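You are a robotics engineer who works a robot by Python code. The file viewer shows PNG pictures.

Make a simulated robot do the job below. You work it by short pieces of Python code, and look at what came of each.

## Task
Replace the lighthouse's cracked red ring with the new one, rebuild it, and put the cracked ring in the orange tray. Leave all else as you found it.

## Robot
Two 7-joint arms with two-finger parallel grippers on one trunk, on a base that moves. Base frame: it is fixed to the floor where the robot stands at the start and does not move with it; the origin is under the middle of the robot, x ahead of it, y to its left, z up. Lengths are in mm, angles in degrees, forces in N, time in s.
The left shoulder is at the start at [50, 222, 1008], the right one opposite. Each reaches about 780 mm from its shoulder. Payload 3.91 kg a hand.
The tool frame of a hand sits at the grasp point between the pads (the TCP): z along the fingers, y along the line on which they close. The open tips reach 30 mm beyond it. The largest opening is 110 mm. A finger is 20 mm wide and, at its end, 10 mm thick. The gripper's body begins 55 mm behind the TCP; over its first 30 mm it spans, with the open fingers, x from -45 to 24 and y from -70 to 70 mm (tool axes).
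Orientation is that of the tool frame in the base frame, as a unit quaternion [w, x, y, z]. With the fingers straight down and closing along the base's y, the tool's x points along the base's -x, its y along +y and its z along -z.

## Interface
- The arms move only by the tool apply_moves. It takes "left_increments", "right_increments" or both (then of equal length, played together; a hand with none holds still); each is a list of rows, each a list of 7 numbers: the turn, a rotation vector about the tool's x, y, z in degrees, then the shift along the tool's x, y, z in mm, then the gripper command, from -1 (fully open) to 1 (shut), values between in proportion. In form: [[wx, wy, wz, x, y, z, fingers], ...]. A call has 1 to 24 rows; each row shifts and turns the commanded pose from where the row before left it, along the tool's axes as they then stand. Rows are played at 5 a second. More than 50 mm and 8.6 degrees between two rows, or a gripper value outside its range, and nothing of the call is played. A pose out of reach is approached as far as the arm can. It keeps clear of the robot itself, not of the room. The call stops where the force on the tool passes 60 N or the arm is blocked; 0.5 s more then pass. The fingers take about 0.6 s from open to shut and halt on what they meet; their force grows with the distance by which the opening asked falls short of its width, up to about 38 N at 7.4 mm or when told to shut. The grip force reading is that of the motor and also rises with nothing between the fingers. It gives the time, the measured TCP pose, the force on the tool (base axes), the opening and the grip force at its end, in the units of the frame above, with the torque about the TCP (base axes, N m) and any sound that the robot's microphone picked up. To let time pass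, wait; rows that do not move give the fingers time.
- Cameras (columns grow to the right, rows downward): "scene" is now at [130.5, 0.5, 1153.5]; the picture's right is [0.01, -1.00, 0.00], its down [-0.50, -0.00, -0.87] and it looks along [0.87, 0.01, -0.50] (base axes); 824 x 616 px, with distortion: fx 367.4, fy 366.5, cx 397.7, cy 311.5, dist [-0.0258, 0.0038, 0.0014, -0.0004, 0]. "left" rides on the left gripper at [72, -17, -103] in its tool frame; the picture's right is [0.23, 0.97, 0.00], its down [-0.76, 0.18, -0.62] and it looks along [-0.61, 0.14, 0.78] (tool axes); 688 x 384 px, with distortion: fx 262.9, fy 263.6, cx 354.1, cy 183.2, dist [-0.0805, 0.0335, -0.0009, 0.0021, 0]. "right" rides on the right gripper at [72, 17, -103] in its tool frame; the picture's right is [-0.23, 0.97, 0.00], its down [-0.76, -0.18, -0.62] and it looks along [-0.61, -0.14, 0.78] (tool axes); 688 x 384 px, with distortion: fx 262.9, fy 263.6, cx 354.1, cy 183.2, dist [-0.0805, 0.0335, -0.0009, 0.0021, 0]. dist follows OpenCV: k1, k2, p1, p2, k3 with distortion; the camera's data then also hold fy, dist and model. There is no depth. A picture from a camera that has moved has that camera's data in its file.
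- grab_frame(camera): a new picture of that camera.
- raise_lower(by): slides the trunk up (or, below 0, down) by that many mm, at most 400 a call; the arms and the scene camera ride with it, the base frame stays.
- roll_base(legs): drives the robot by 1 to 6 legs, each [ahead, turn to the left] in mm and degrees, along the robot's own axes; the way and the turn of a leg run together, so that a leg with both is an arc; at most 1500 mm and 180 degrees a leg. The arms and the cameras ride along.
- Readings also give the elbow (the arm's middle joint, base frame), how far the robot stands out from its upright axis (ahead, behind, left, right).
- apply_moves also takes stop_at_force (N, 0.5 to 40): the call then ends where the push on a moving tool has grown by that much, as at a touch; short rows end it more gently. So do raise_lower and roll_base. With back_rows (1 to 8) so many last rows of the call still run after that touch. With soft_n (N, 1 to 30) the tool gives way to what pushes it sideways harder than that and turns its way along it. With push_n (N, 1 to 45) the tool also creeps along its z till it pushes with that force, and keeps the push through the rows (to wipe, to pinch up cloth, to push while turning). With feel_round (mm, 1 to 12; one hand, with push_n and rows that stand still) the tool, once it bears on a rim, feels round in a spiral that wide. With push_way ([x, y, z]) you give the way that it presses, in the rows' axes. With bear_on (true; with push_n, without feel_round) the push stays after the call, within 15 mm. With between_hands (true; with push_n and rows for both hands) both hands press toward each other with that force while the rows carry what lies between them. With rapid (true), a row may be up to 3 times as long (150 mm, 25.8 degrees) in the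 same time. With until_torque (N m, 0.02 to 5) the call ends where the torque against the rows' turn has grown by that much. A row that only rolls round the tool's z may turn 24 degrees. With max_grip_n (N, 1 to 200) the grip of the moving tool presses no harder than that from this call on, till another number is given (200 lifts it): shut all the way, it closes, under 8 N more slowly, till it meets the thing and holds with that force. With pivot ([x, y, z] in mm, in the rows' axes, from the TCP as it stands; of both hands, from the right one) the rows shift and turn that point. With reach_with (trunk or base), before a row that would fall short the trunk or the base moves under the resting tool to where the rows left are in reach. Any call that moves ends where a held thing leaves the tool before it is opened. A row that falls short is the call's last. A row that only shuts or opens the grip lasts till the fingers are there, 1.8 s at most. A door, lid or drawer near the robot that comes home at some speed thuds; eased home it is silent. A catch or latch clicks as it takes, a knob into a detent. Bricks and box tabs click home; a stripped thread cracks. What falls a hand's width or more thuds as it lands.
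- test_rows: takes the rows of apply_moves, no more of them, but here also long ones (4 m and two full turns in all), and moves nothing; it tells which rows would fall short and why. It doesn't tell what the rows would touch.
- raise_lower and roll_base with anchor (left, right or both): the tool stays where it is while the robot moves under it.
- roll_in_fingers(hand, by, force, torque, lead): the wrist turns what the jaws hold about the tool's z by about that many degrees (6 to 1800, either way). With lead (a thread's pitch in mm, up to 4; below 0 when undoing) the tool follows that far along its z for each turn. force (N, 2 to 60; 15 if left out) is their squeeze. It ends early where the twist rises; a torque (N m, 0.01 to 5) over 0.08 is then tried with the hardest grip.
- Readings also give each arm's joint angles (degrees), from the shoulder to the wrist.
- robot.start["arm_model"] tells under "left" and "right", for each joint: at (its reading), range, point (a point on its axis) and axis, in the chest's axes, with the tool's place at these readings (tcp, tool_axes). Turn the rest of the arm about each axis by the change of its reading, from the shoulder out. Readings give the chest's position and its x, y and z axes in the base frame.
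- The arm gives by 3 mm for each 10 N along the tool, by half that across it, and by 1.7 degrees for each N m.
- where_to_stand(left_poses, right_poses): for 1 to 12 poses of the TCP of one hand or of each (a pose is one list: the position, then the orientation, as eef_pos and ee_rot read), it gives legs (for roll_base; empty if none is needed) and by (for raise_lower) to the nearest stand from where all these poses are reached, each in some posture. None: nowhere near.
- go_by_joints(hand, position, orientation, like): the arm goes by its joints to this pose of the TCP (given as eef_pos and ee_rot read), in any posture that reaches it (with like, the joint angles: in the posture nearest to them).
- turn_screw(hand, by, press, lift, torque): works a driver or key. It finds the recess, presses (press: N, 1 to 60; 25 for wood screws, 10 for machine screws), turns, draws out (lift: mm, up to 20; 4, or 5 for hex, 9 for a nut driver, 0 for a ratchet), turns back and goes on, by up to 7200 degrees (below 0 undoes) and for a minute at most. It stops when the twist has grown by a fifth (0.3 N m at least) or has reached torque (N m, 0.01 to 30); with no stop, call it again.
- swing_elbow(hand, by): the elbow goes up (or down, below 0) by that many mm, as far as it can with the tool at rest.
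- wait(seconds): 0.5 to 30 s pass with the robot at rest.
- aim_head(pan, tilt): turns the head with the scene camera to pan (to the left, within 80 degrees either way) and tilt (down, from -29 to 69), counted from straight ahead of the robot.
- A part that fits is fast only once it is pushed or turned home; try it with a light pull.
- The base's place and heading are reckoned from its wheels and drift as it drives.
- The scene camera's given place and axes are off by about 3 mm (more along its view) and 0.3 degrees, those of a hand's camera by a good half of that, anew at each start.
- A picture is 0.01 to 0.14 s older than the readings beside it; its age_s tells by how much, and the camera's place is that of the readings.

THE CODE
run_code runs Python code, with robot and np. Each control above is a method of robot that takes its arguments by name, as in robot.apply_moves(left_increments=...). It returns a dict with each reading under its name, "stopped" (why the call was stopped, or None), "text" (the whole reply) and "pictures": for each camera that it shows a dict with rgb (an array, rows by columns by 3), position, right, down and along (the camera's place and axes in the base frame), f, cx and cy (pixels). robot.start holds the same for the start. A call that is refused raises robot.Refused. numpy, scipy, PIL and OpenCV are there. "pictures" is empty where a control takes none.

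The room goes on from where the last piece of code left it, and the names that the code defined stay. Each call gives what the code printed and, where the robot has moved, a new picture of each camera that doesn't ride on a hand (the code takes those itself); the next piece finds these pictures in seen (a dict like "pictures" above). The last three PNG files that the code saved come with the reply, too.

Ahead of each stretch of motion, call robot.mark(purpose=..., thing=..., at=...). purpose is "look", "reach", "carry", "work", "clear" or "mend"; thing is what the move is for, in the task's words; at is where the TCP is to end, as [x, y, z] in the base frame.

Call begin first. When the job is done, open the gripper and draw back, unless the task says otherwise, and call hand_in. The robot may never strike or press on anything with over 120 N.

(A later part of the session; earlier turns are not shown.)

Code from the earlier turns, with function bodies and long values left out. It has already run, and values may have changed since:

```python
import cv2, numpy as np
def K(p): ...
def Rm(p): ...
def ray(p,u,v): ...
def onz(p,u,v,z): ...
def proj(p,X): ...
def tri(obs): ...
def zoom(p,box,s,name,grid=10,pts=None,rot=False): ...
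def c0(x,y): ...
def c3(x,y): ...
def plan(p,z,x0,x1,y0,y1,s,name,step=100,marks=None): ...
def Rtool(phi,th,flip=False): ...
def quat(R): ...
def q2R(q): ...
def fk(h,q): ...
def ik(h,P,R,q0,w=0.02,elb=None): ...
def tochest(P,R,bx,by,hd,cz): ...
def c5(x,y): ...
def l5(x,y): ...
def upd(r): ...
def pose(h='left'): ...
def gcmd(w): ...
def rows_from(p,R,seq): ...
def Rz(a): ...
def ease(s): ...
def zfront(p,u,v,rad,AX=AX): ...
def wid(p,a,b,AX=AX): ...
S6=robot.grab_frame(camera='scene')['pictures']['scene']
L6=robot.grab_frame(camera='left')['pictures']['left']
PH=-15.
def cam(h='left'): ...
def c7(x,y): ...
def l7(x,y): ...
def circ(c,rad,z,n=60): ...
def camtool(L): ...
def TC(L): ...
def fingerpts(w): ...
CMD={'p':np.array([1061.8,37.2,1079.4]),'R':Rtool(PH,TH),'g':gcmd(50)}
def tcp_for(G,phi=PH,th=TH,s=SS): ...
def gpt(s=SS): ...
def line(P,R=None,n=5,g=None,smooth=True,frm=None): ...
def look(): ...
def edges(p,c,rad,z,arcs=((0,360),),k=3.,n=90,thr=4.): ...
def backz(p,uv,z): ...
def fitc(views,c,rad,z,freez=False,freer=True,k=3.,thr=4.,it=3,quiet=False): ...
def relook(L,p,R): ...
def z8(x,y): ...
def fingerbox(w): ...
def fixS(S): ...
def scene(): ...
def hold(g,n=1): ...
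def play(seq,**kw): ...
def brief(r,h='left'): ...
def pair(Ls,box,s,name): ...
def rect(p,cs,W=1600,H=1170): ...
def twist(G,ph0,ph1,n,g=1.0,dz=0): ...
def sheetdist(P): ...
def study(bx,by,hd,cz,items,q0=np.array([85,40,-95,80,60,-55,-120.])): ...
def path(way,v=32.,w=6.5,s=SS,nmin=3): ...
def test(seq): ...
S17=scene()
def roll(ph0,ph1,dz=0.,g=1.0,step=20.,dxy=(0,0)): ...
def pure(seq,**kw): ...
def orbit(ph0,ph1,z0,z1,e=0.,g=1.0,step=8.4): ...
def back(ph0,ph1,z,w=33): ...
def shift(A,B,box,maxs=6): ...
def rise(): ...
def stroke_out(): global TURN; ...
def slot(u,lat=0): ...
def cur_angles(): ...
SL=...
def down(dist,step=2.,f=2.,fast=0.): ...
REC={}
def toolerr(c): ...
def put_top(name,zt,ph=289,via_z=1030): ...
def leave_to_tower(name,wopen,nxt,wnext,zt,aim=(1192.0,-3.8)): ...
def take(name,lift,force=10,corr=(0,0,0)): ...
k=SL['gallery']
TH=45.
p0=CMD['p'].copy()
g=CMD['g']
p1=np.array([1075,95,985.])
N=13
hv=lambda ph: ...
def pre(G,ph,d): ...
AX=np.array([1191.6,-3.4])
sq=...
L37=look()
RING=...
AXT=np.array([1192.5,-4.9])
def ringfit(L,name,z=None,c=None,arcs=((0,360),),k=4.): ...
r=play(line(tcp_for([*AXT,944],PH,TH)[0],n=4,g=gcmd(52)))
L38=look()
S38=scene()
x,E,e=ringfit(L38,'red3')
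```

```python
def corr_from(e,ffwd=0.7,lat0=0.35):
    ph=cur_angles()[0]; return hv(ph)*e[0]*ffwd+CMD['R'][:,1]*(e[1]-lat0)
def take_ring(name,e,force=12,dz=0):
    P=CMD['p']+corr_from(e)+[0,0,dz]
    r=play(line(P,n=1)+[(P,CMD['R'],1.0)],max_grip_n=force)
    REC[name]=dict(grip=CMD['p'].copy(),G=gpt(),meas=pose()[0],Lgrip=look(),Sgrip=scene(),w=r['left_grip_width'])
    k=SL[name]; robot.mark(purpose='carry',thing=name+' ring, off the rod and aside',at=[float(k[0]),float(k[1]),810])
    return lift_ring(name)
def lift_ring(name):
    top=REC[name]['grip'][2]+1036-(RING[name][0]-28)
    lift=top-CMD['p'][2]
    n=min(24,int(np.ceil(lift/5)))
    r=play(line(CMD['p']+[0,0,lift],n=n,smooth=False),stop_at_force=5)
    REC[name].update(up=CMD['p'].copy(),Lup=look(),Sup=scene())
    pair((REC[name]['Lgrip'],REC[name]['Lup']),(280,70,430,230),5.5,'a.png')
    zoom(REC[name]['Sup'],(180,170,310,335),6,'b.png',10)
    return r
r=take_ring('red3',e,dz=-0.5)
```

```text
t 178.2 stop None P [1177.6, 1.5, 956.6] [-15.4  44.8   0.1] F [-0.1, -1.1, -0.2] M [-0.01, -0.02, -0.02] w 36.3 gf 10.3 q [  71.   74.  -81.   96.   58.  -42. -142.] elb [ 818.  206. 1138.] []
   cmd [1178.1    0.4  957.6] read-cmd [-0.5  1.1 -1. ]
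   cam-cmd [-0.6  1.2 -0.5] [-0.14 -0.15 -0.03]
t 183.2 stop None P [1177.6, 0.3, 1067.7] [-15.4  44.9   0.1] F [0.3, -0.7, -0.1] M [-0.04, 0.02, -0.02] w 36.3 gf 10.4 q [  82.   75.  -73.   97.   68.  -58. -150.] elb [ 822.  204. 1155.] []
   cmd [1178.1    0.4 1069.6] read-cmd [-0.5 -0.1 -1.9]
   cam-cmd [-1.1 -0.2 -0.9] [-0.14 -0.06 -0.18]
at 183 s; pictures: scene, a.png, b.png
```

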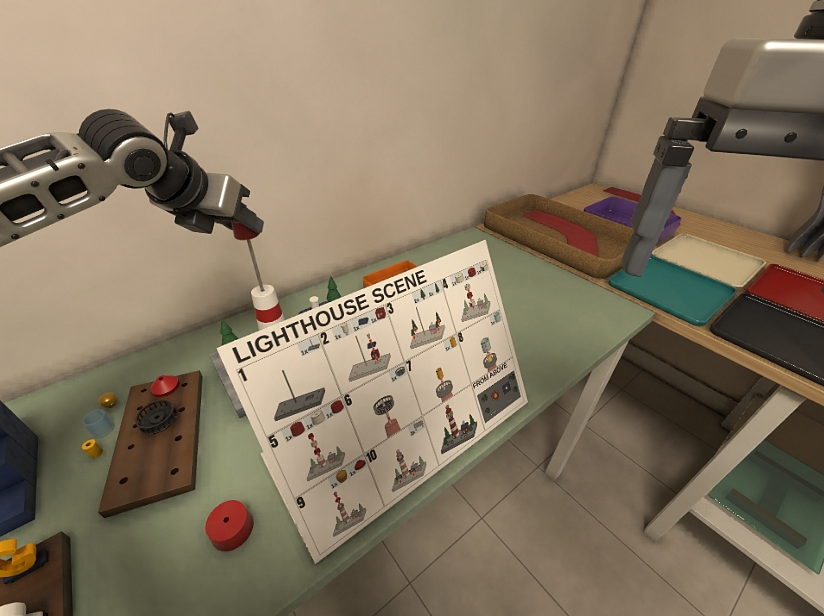

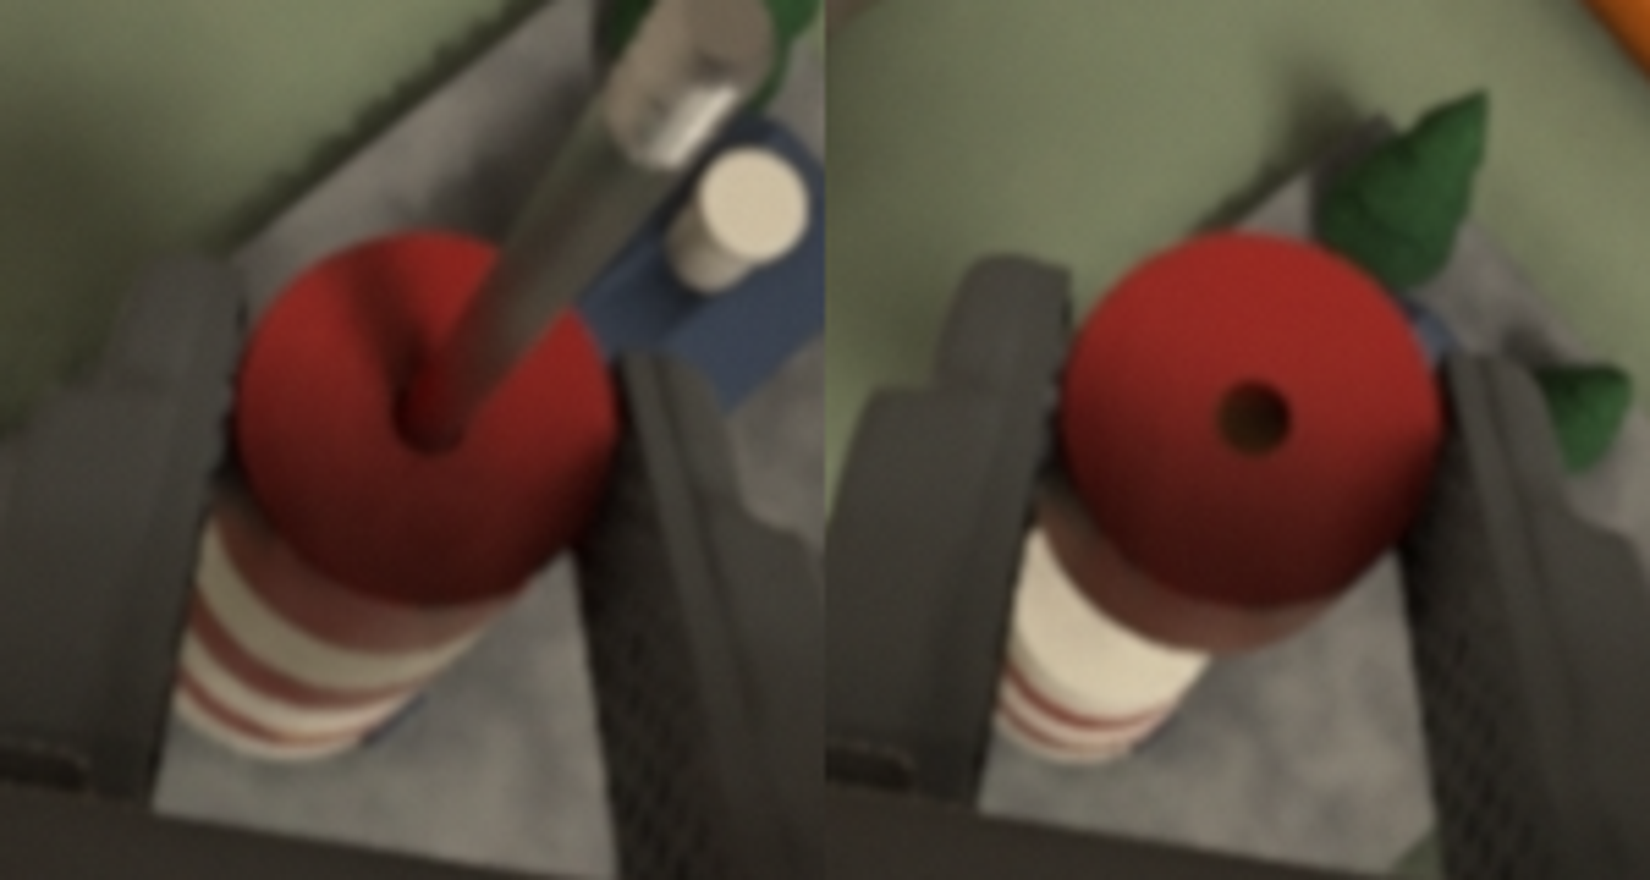

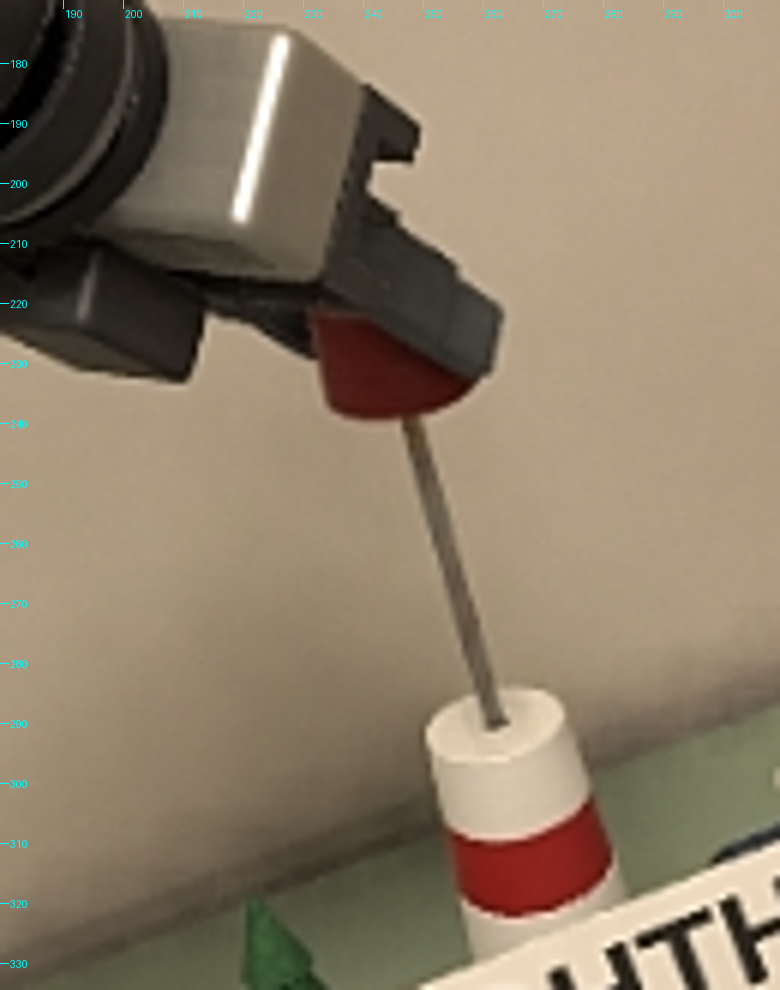

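```python
S6f=fixS(S6)
zoom(S6f,(90,400,260,616),6,'a.png',10)
zoom(L6,(440,0,600,80),8,'b.png',10)
zoom(S17,(90,430,270,616),6,'c.png',10)
```

```text
at 183 s; pictures: a.png, b.png, c.png
```

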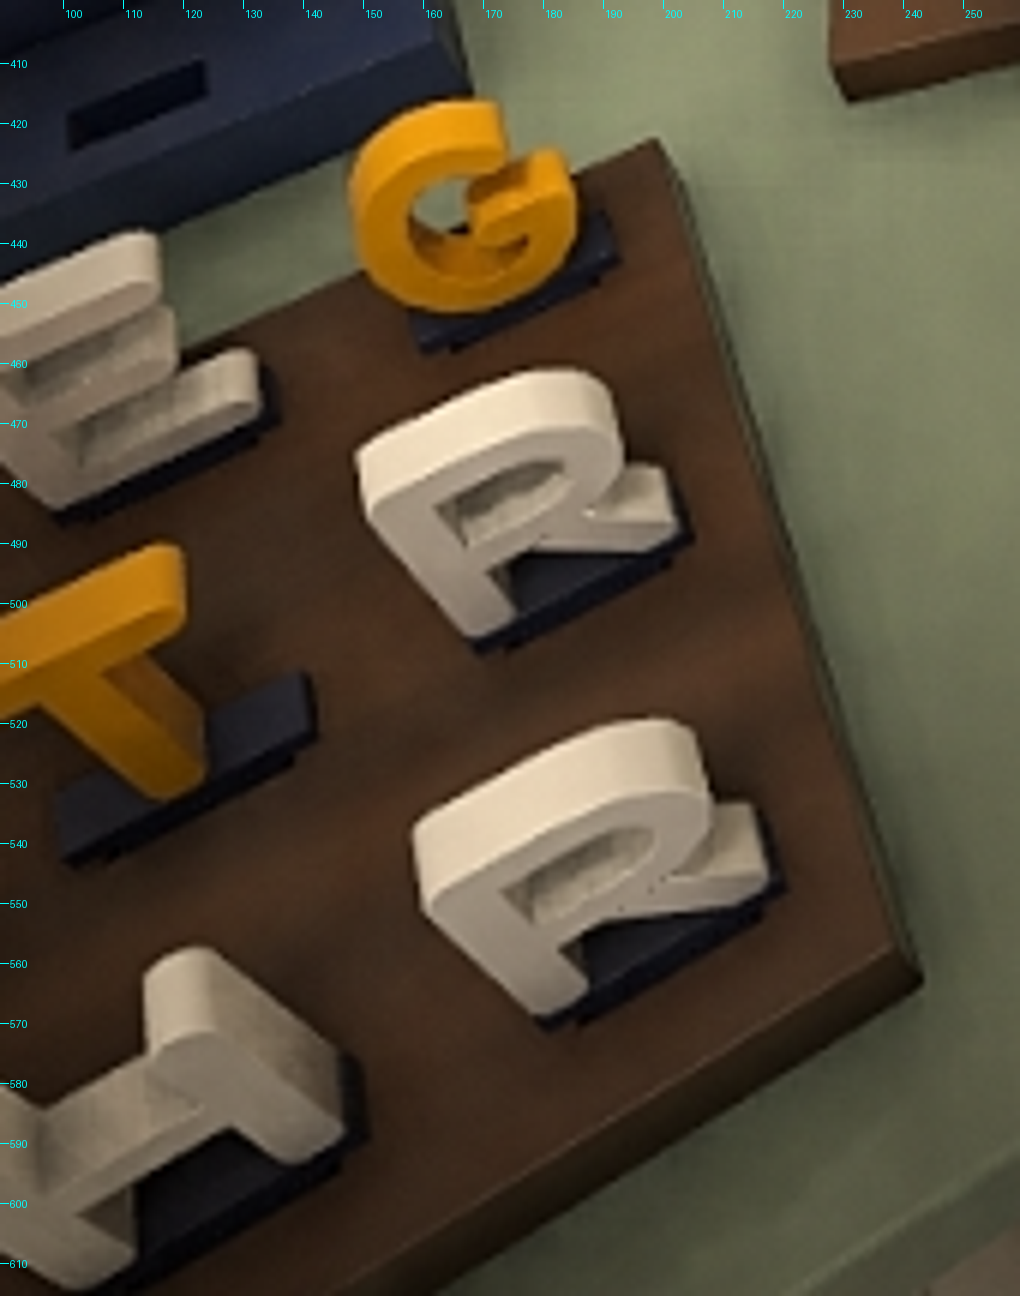

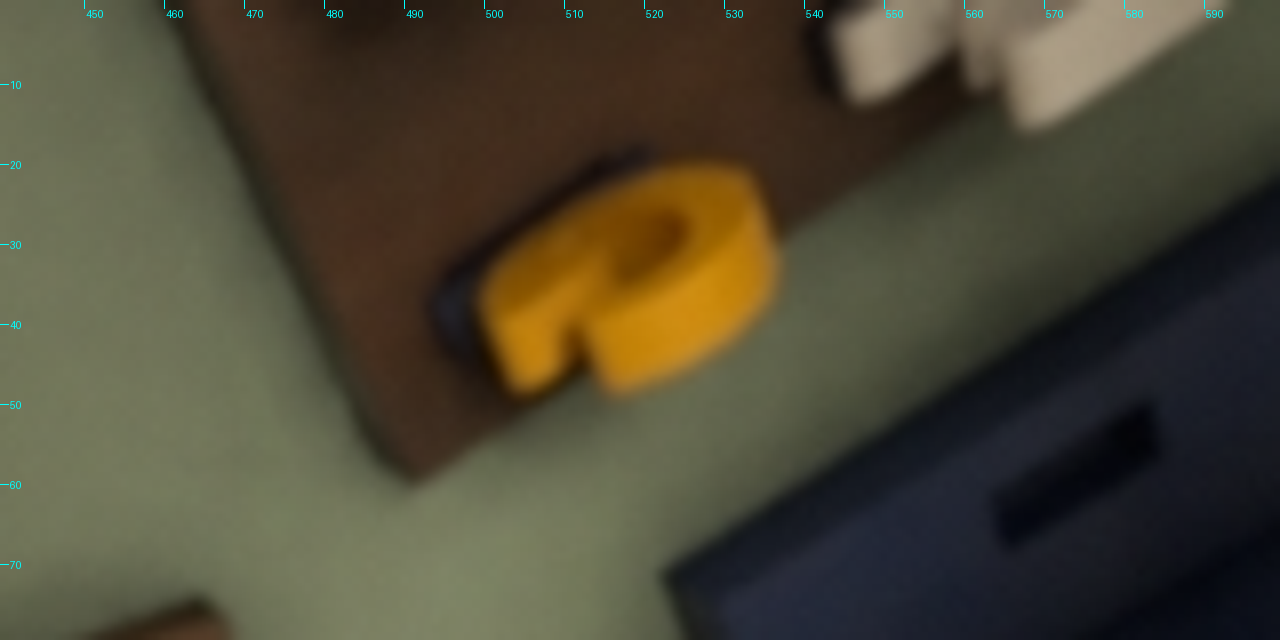

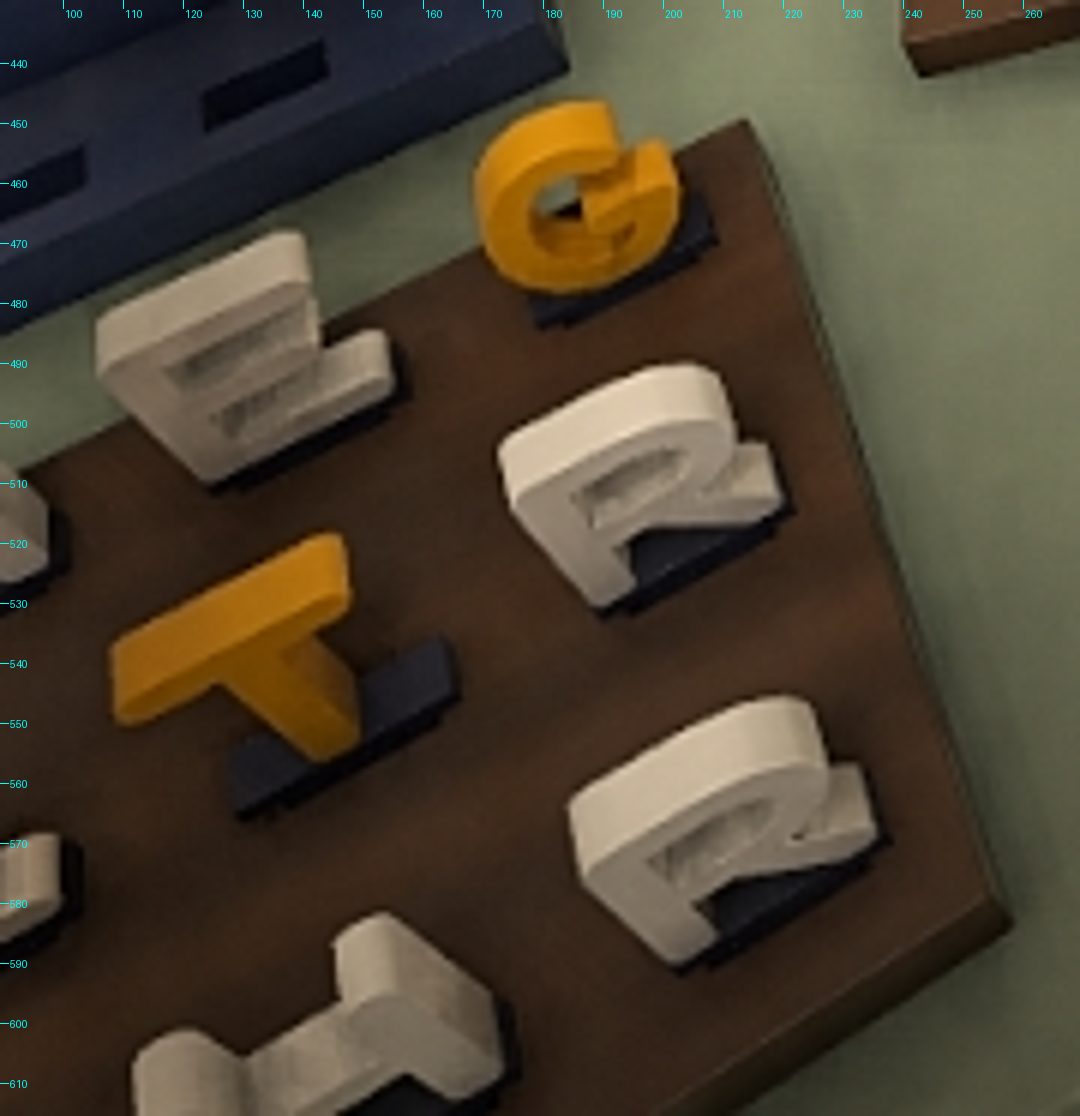

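```python
def s6(x,y): return (S6f,90+x/6-.5,400+y/6-.5)
for n,xy in (('G',(620,262)),('R1',(694,540)),('R2',(787,888)),('board corner',(658,140)),('board corner2',(893,940))):
    print(n,onz(*s6(*xy),782).round())
print('G top',tri([s6(497,102),(L6,440+620/8-.5,394/8-.5)]))
for z in (830,840,850): print(z,onz(*s6(418,828),z).round(), 'base',onz(*s6(545,1020),786).round())
def to_slot(name,Gz,ph,via=None):
    k=SL[name]; G=gpt()
    way=[([1135,20,G[2]-2],-12,TH,None),([*(k+np.array([25,-8])),max(900,Gz+85)],ph*0.8-3,TH,None),([*k,Gz+13],ph,TH,None)]
    return path(way)
sq=to_slot('red3',797,15); test(sq)
```

```text
G [813. 190. 782.]
R1 [750. 144. 782.]
R2 [687.  98. 782.]
board corner [846. 196. 782.]
board corner2 [679.  75. 782.]
G top (array([821.21256622, 206.59701549, 830.21554561]), [np.float64(1.841893233664629), np.float64(1.841893233664705)])
830 [677. 143. 830.] base [663. 130. 786.]
840 [674. 137. 840.] base [663. 130. 786.]
850 [670. 131. 850.] base [663. 130. 786.]
16 rows: every row is in reach
at 183 s; pictures: scene
```

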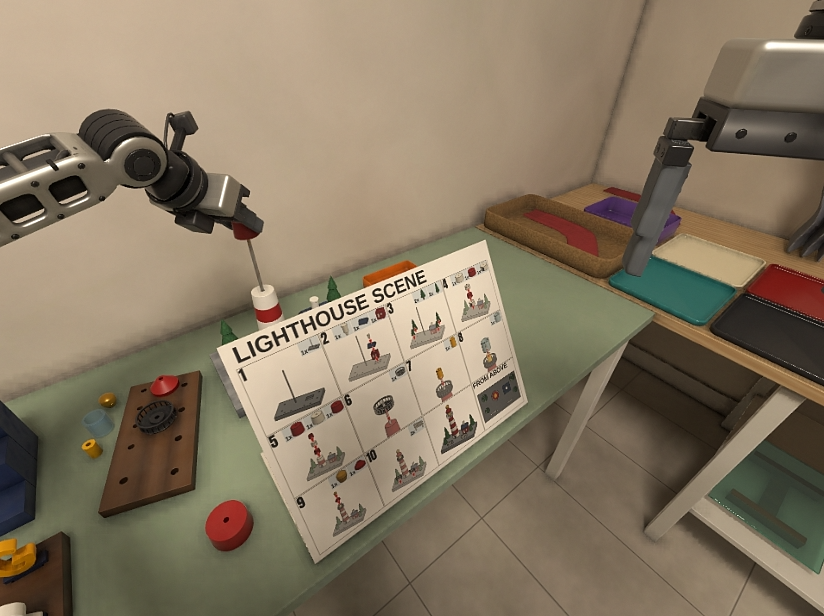

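```python
def grid3(xs,ys,zs): return np.array([(x,y,z) for x in xs for y in ys for z in zs],float)
BODY=np.concatenate([grid3([-24,0,24],np.linspace(-70,70,15),[-55,-70,-85,-100,-115]),grid3([-45],np.linspace(-24,24,7),np.linspace(-55,-115,7)),
  np.array([(44*np.cos(a),44*np.sin(a),z) for a in np.linspace(0,6.28,16) for z in np.linspace(-115,-230,8)]),grid3([55,90],[-35,0],[-90,-135])])
def cone(c,z0,z1,r0):
    return np.array([(c[0]+r0*(1-t)*np.cos(a),c[1]+r0*(1-t)*np.sin(a),z0+(z1-z0)*t) for t in np.linspace(0,1,8) for a in np.linspace(0,6.28,10)])
OBS={'smalltree':cone((1100,34),787,843,18),'bigtree':cone((1168,77),787,878,22),
 'letters':np.array([np.r_[np.array([827,198.])*(1-t)+np.array([687,98.])*t+np.array([-.59,.81])*u,z] for t in np.linspace(0,1,15) for u in (0,30,60,100,150) for z in (800,825,855)]),
 'rod':np.array([(1191.6,-3.4,z) for z in np.arange(812,1026,4.)])}
from scipy.spatial import cKDTree
TREES={k:cKDTree(v) for k,v in OBS.items()}
def clear(seq,w=60):
    F=grid3([-10,10],[-w/2-14,-w/2,w/2,w/2+14],np.linspace(-55,30,12)); res={}
    prev=(CMD['p'],CMD['R'])
    for P,R,g in seq:
        for Pm,Rr in (((prev[0]+P)/2,R),(P,R)):
            W=Pm+np.concatenate([BODY,F])@Rr.T
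            res['sheet']=min(res.get('sheet',1e9),sheetdist(W))
            for k,t in TREES.items(): res[k]=min(res.get(k,1e9),t.query(W)[0].min())
        prev=(P,R)
    print('   clear',{k:round(v) for k,v in res.items()}); return res
clear(sq,37)
def put_ring(name,Gz,ph,sq=None):
    if sq is None: sq=to_slot(name,Gz,ph)
    c=clear(sq,REC[name]['w']); assert c['sheet']>20 and c['letters']>12
    r=play(sq)
    if r['stopped']: return r
    r=down(16,fast=5,f=2.5)
    REC[name].update(put=CMD['p'].copy(),Gput=gpt(),ph=ph,Lput=look()); print('Gput',gpt().round(1))
    return r
r=put_ring('red3',797,15,sq)
zoom(REC['red3']['Lput'],(200,20,500,240),4,'a.png',20)
```

```text
clear {'sheet': 74, 'smalltree': 120, 'bigtree': 152, 'letters': 37, 'rod': 25}
   clear {'sheet': 74, 'smalltree': 121, 'bigtree': 152, 'letters': 37, 'rod': 25}
t 186.9 stop None P [953.7, 136.7, 820.6] [14.8 45.2  0.2] F [0.5, 0.4, -0.2] M [0.05, -0.02, -0.05] w 36.3 gf 10.0 q [  70.   98. -125.  123.   -8.  -50.  -62.] elb [ 706.  257. 1170.] []
   cmd [952.1 134.  824.1] read-cmd [ 1.6  2.7 -3.5]
t 188.5 stop stopped in row 6 (left hand): the force on the tool changed by as much as was asked; the commanded pose now lies on the row's line, as far along as the tool got P [953.4, 134.8, 811.4] [14.8 45.2  0.2] F [-0.6, 1.1, 0.5] M [-0.05, 0.0, -0.01] w 36.3 gf 9.9 q [  69.   96. -126.  122.  -10.  -50.  -59.] elb [ 721.  258. 1165.] []
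   STOPPED cmd [952.1 134.  811.6]
   cam-cmd [0.5 1.5 0.2] [-0.19  0.2   0.  ]
Gput [965.8 137.7 797.5]
at 188 s; pictures: scene, a.png
```

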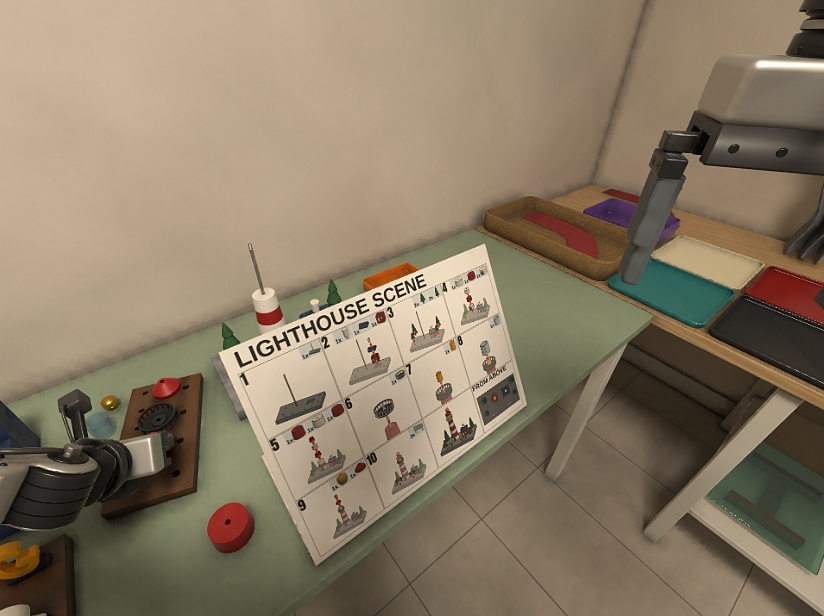

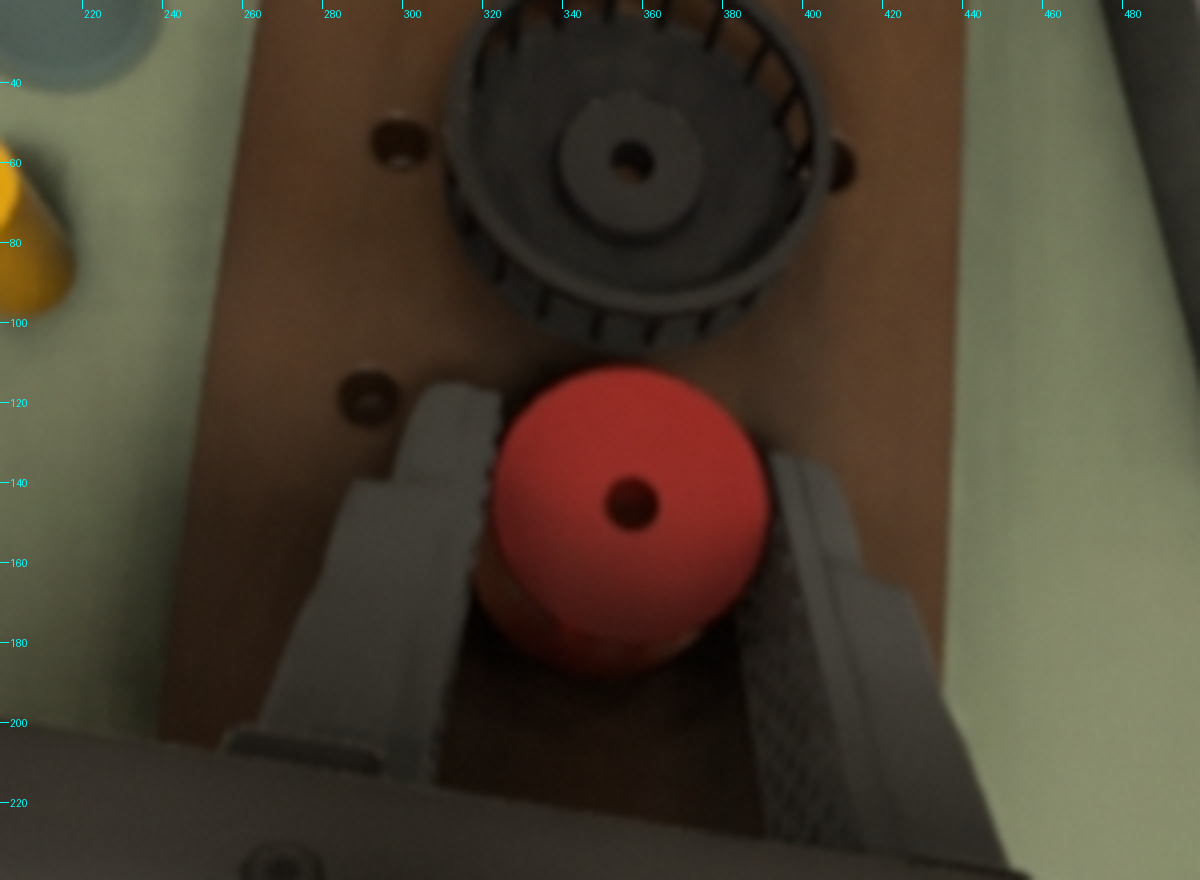

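```python
AXT=np.array([1191.8,-3.6])
def leave_ring(name,nxt,label,ph_t=PH):
    k=SL[name]; G=gpt(); ph=REC[name]['ph']
    robot.mark(purpose='clear',thing=name+' ring',at=[float(a) for a in CMD['p']+[0,0,35]])
    r=play(hold(gcmd(2*RING[name][2]+11))); REC[name]['Lopen']=look()
    Gt=np.array([*AXT,RING[nxt][0]-8.5]); w=2*RING[nxt][2]+12
    robot.mark(purpose='reach',thing=label,at=[float(a) for a in tcp_for(Gt,ph_t,TH)[0]])
    way=[(G+[0,0,36],ph,TH,None)]
    mid=pre(Gt,ph_t,110); mid[2]=max(mid[2],905)
    way+=[(mid,ph_t+3,TH,gcmd(w)),(pre(Gt,ph_t,45),ph_t,TH,None),(Gt,ph_t,TH,None)]
    sq=path(way); c=clear(sq,w); assert c['sheet']>20 and c['smalltree']>8 and c['bigtree']>8
    r=play(sq)
    L=look(); x,E,e=ringfit(L,nxt)
    zoom(L,(250,20,460,230),5.5,'a.png',pts=E[0]); zoom(scene(),(170,170,310,360),6,'b.png',10)
    return L,x,e
L39,x,e=leave_ring('red3','white2','upper white ring')
```

```text
t 189.0 stop None P [951.9, 133.5, 812.9] [14.8 45.2  0.2] F [0.6, 0.4, -0.3] M [0.02, -0.01, -0.02] w 51.4 gf 0.1 q [  69.   96. -126.  122.  -10.  -50.  -59.] elb [ 721.  258. 1165.] []
   cmd [952.1 134.  811.6] read-cmd [-0.2 -0.5  1.3]
   cam-cmd [0.  0.  1.3] [-0.2   0.23 -0.02]
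   clear {'sheet': 46, 'smalltree': 95, 'bigtree': 56, 'letters': 33, 'rod': 28}
t 192.6 stop None P [1180.0, -0.3, 931.5] [-15.2  45.    0.1] F [-0.5, 0.8, 0.3] M [0.04, 0.01, -0.02] w 56.3 gf 0.0 q [  69.   73.  -84.   94.   54.  -38. -138.] elb [ 823.  200. 1136.] []
   cmd [1178.1    0.1  929.6] read-cmd [ 1.9 -0.4  1.9]
   cam-cmd [0.4 1.  1.9] [ 0.08  0.12 -0.03]
fit x,y,r,z [1190.53   -3.59   19.71  924.  ] n 86 med 0.09
   err fwd,lat [-1.23  0.32] xy [-1.27  0.01]
at 193 s; pictures: scene, a.png, b.png
```

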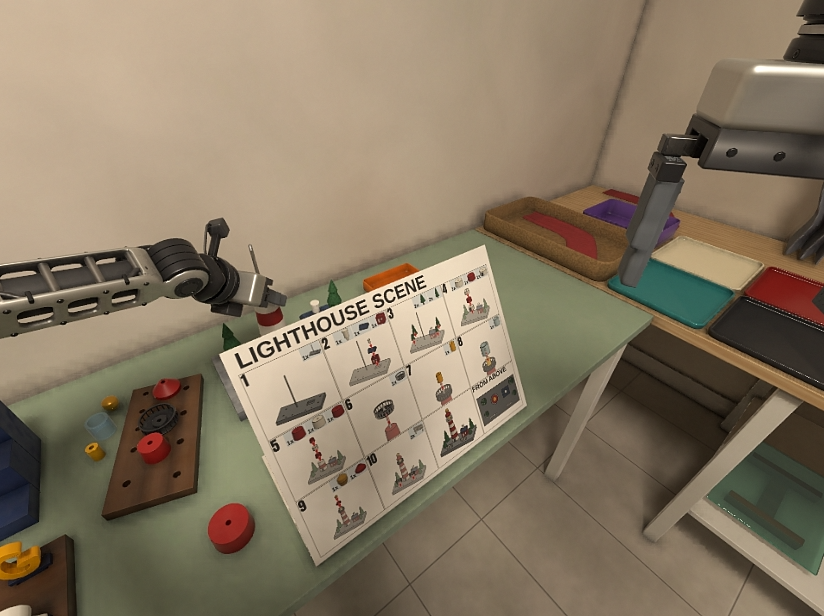

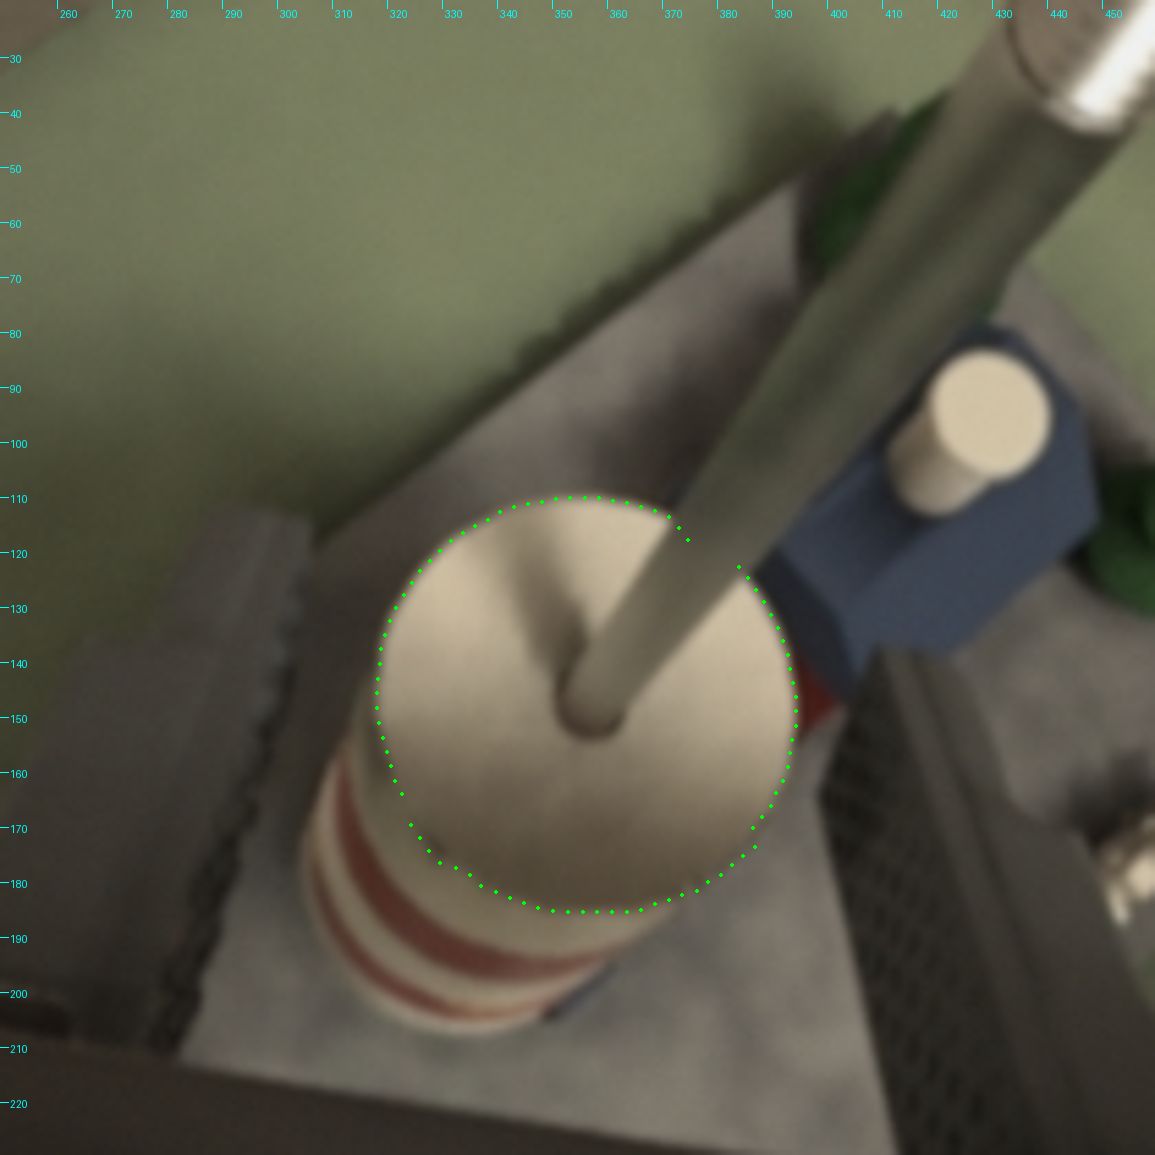

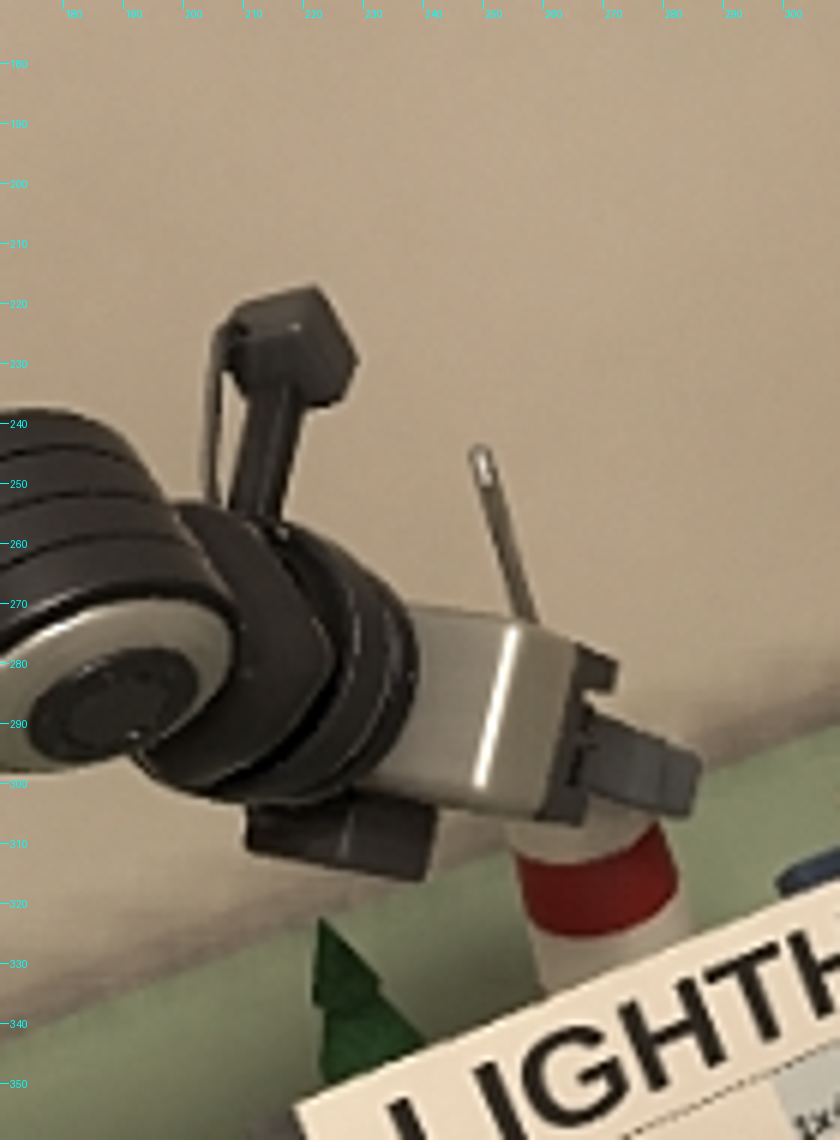

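```python
r=take_ring('white2',e,dz=-2)
assert not r['stopped']
r=put_ring('white2',797,20)
zoom(REC['white2']['Lput'],(200,20,500,240),4,'c.png',20)
```

```text
t 194.2 stop None P [1177.9, 0.7, 929.2] [-15.2  45.    0.1] F [-0.1, 0.0, 0.5] M [-0.01, 0.0, -0.02] w 40.1 gf 10.9 q [  68.   73.  -84.   94.   53.  -37. -138.] elb [ 822.  199. 1135.] []
   cmd [1177.3    0.3  927.6] read-cmd [0.6 0.4 1.6]
   cam-cmd [1.2 0.8 1.9] [-0.    0.03  0.07]
t 200.2 stop None P [1176.9, 0.5, 1068.3] [-15.2  45.    0.1] F [-0.2, -1.1, -0.4] M [0.0, 0.0, -0.01] w 40.0 gf 10.3 q [  82.   75.  -75.   98.   68.  -57. -149.] elb [ 816.  207. 1166.] []
   cmd [1177.3    0.3 1067.6] read-cmd [-0.4  0.2  0.7]
   cam-cmd [-1.2  1.1  1.3] [-0.04  0.13  0.05]
   clear {'sheet': 57, 'smalltree': 154, 'bigtree': 163, 'letters': 26, 'rod': 25}
t 204.1 stop None P [904.0, 115.8, 823.3] [19.6 44.8  0.3] F [0.5, 0.1, -0.6] M [-0.01, 0.04, 0.0] w 40.0 gf 10.1 q [  71.   96. -134.  131.  -14.  -63.  -53.] elb [ 711.  258. 1166.] []
   cmd [902.4 115.5 824.1] read-cmd [ 1.6  0.3 -0.8]
t 206.0 stop stopped in row 7 (left hand): the force on the tool changed by as much as was asked; the commanded pose now lies on the row's line, as far along as the tool got P [903.5, 116.5, 811.4] [19.6 44.9  0.3] F [-0.9, -0.3, 0.5] M [-0.01, -0.01, -0.01] w 40.0 gf 10.1 q [  70.   94. -135.  130.  -15.  -64.  -50.] elb [ 726.  254. 1164.] []
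   STOPPED cmd [902.4 115.5 811.3]
   cam-cmd [-0.2  0.9 -0.1] [-0.07 -0.1   0.02]
Gput [915.7 120.3 797.1]
at 206 s; pictures: scene, a.png, b.png, c.png
```

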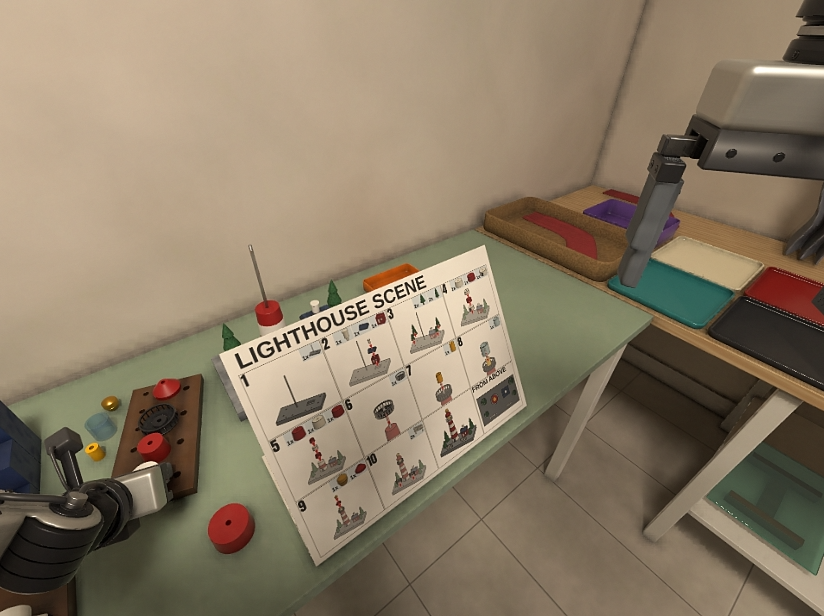

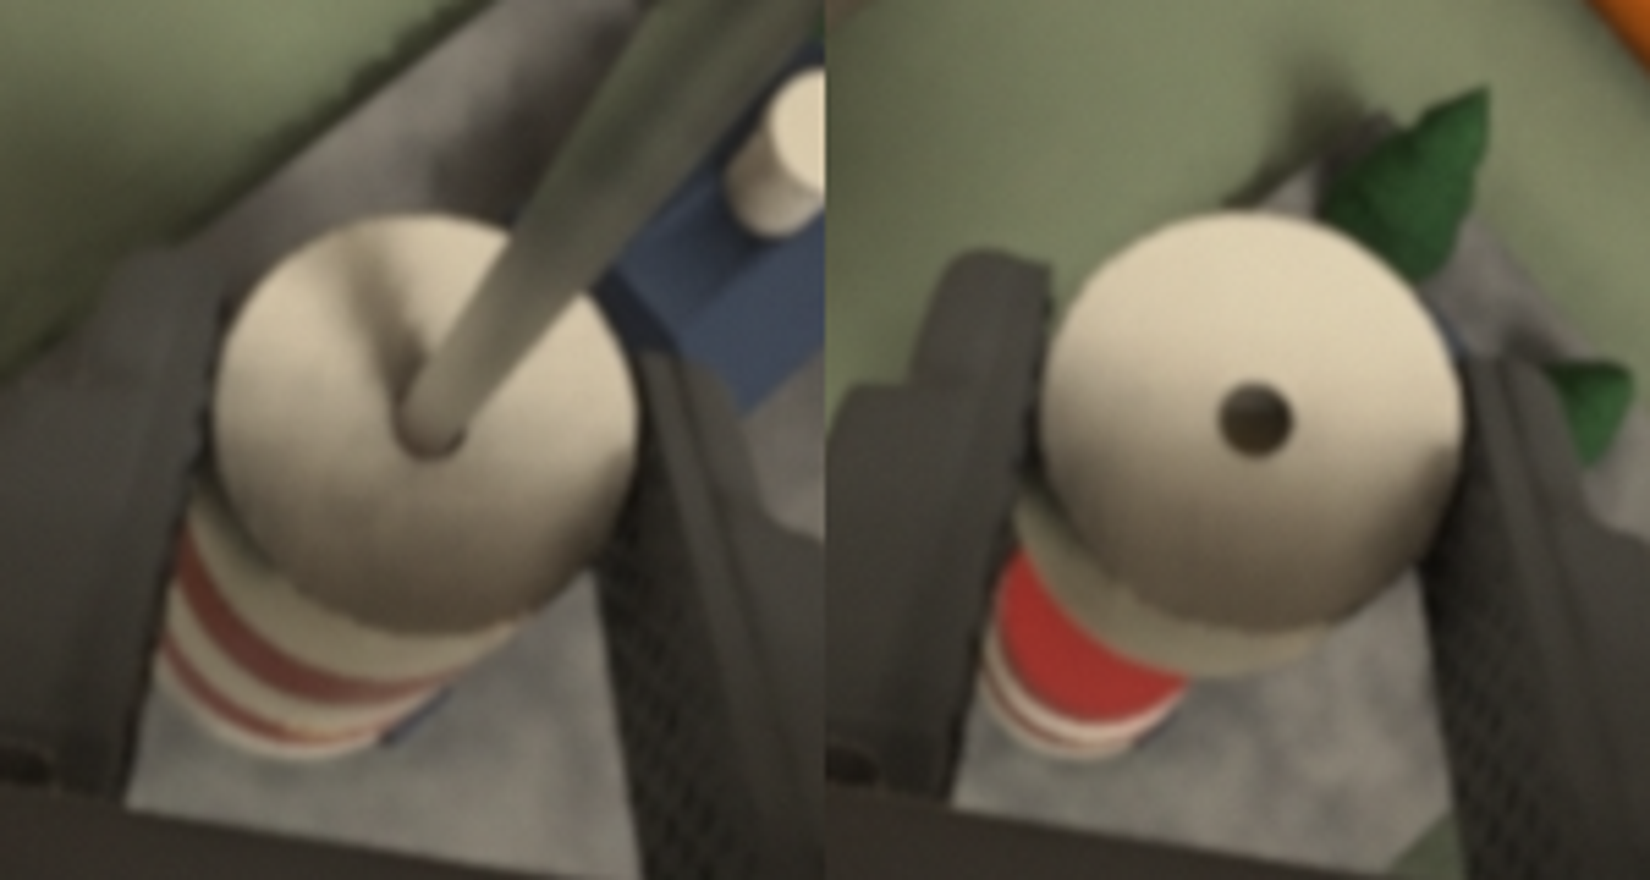

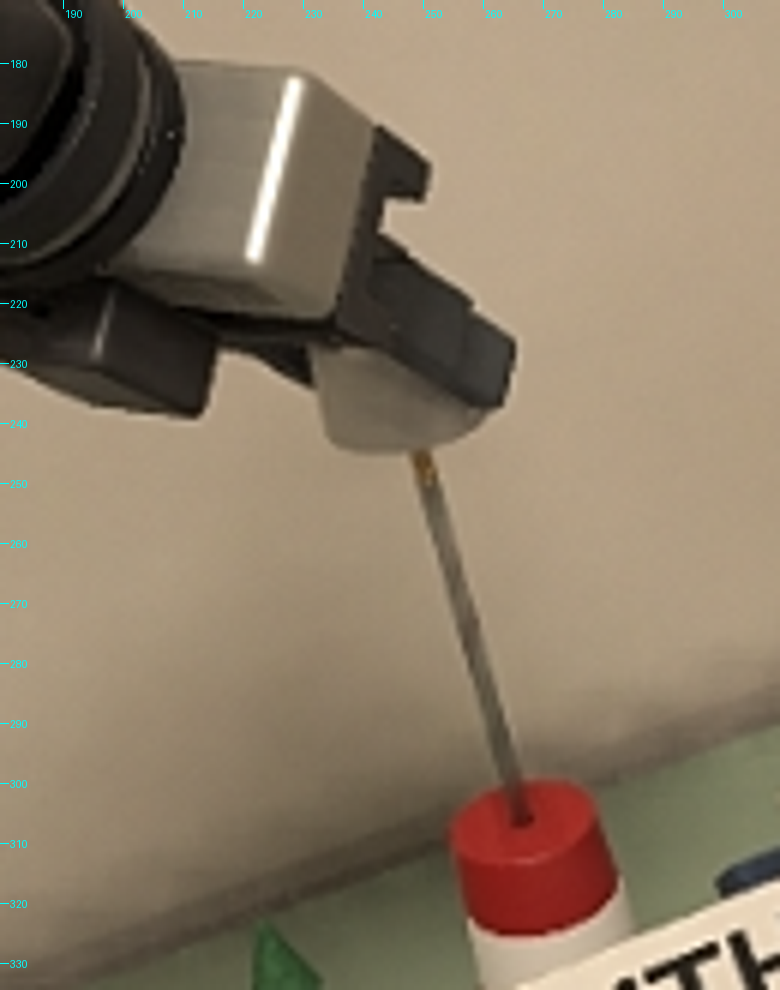

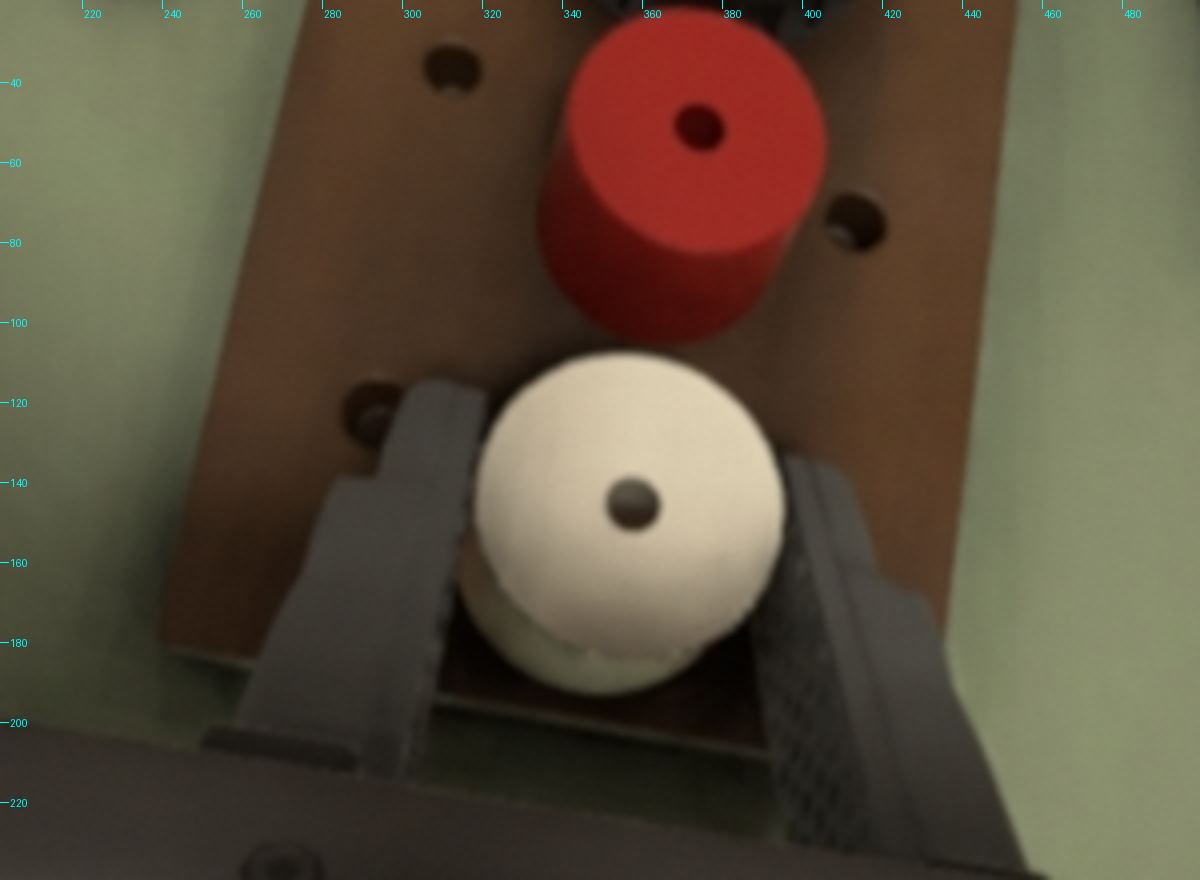

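```python
def cyl(c,z0,z1,r):
    return np.array([(c[0]+rr*np.cos(a),c[1]+rr*np.sin(a),z) for a in np.linspace(0,6.28,24) for rr,z in ((r,z1),(r*.5,z1),(r,(z0+z1)/2),(r,z0))])
AXT=np.array([1191.2,-3.6])
L40,x,e=leave_ring('white2','red2','middle red ring')
TREES['boardparts']=cKDTree(np.concatenate([cyl(SL['white2'],778,806,22),cyl(SL['red3'],778,806,20),cyl(SL['gallery'],778,797,28)]))
TREES['new']=cKDTree(cyl((858.5,-17),762,790,26))
SL['red2']=np.array([989,27.]);SL['white1']=np.array([926,9.])
```

```text
t 206.5 stop None P [903.6, 116.5, 811.4] [19.6 44.9  0.3] F [-0.8, -0.2, 0.1] M [-0.03, -0.01, 0.0] w 55.2 gf 0.1 q [  70.   94. -135.  130.  -15.  -64.  -50.] elb [ 726.  254. 1164.] []
   cmd [902.4 115.5 811.3] read-cmd [1.2 1.  0.1]
   cam-cmd [-0.2  0.9 -0.1] [-0.08 -0.1   0.02]
   clear {'sheet': 33, 'smalltree': 67, 'bigtree': 39, 'letters': 24, 'rod': 15}
t 210.2 stop None P [1179.1, 0.1, 902.3] [-15.2  44.9   0.1] F [-0.7, 0.5, 0.8] M [0.0, -0.01, 0.0] w 60.1 gf 0.0 q [  68.   71.  -88.   92.   49.  -33. -133.] elb [ 827.  193. 1130.] []
   cmd [1177.5    0.1  901.6] read-cmd [1.6 0.  0.7]
   cam-cmd [-1.3  0.6  1.7] [-0.05 -0.16  0.06]
fit x,y,r,z [1191.1    -2.38   21.61  896.  ] n 85 med 0.08
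   err fwd,lat [-0.42 -1.15] xy [-0.1   1.22]
at 210 s; pictures: scene, a.png, b.png
```

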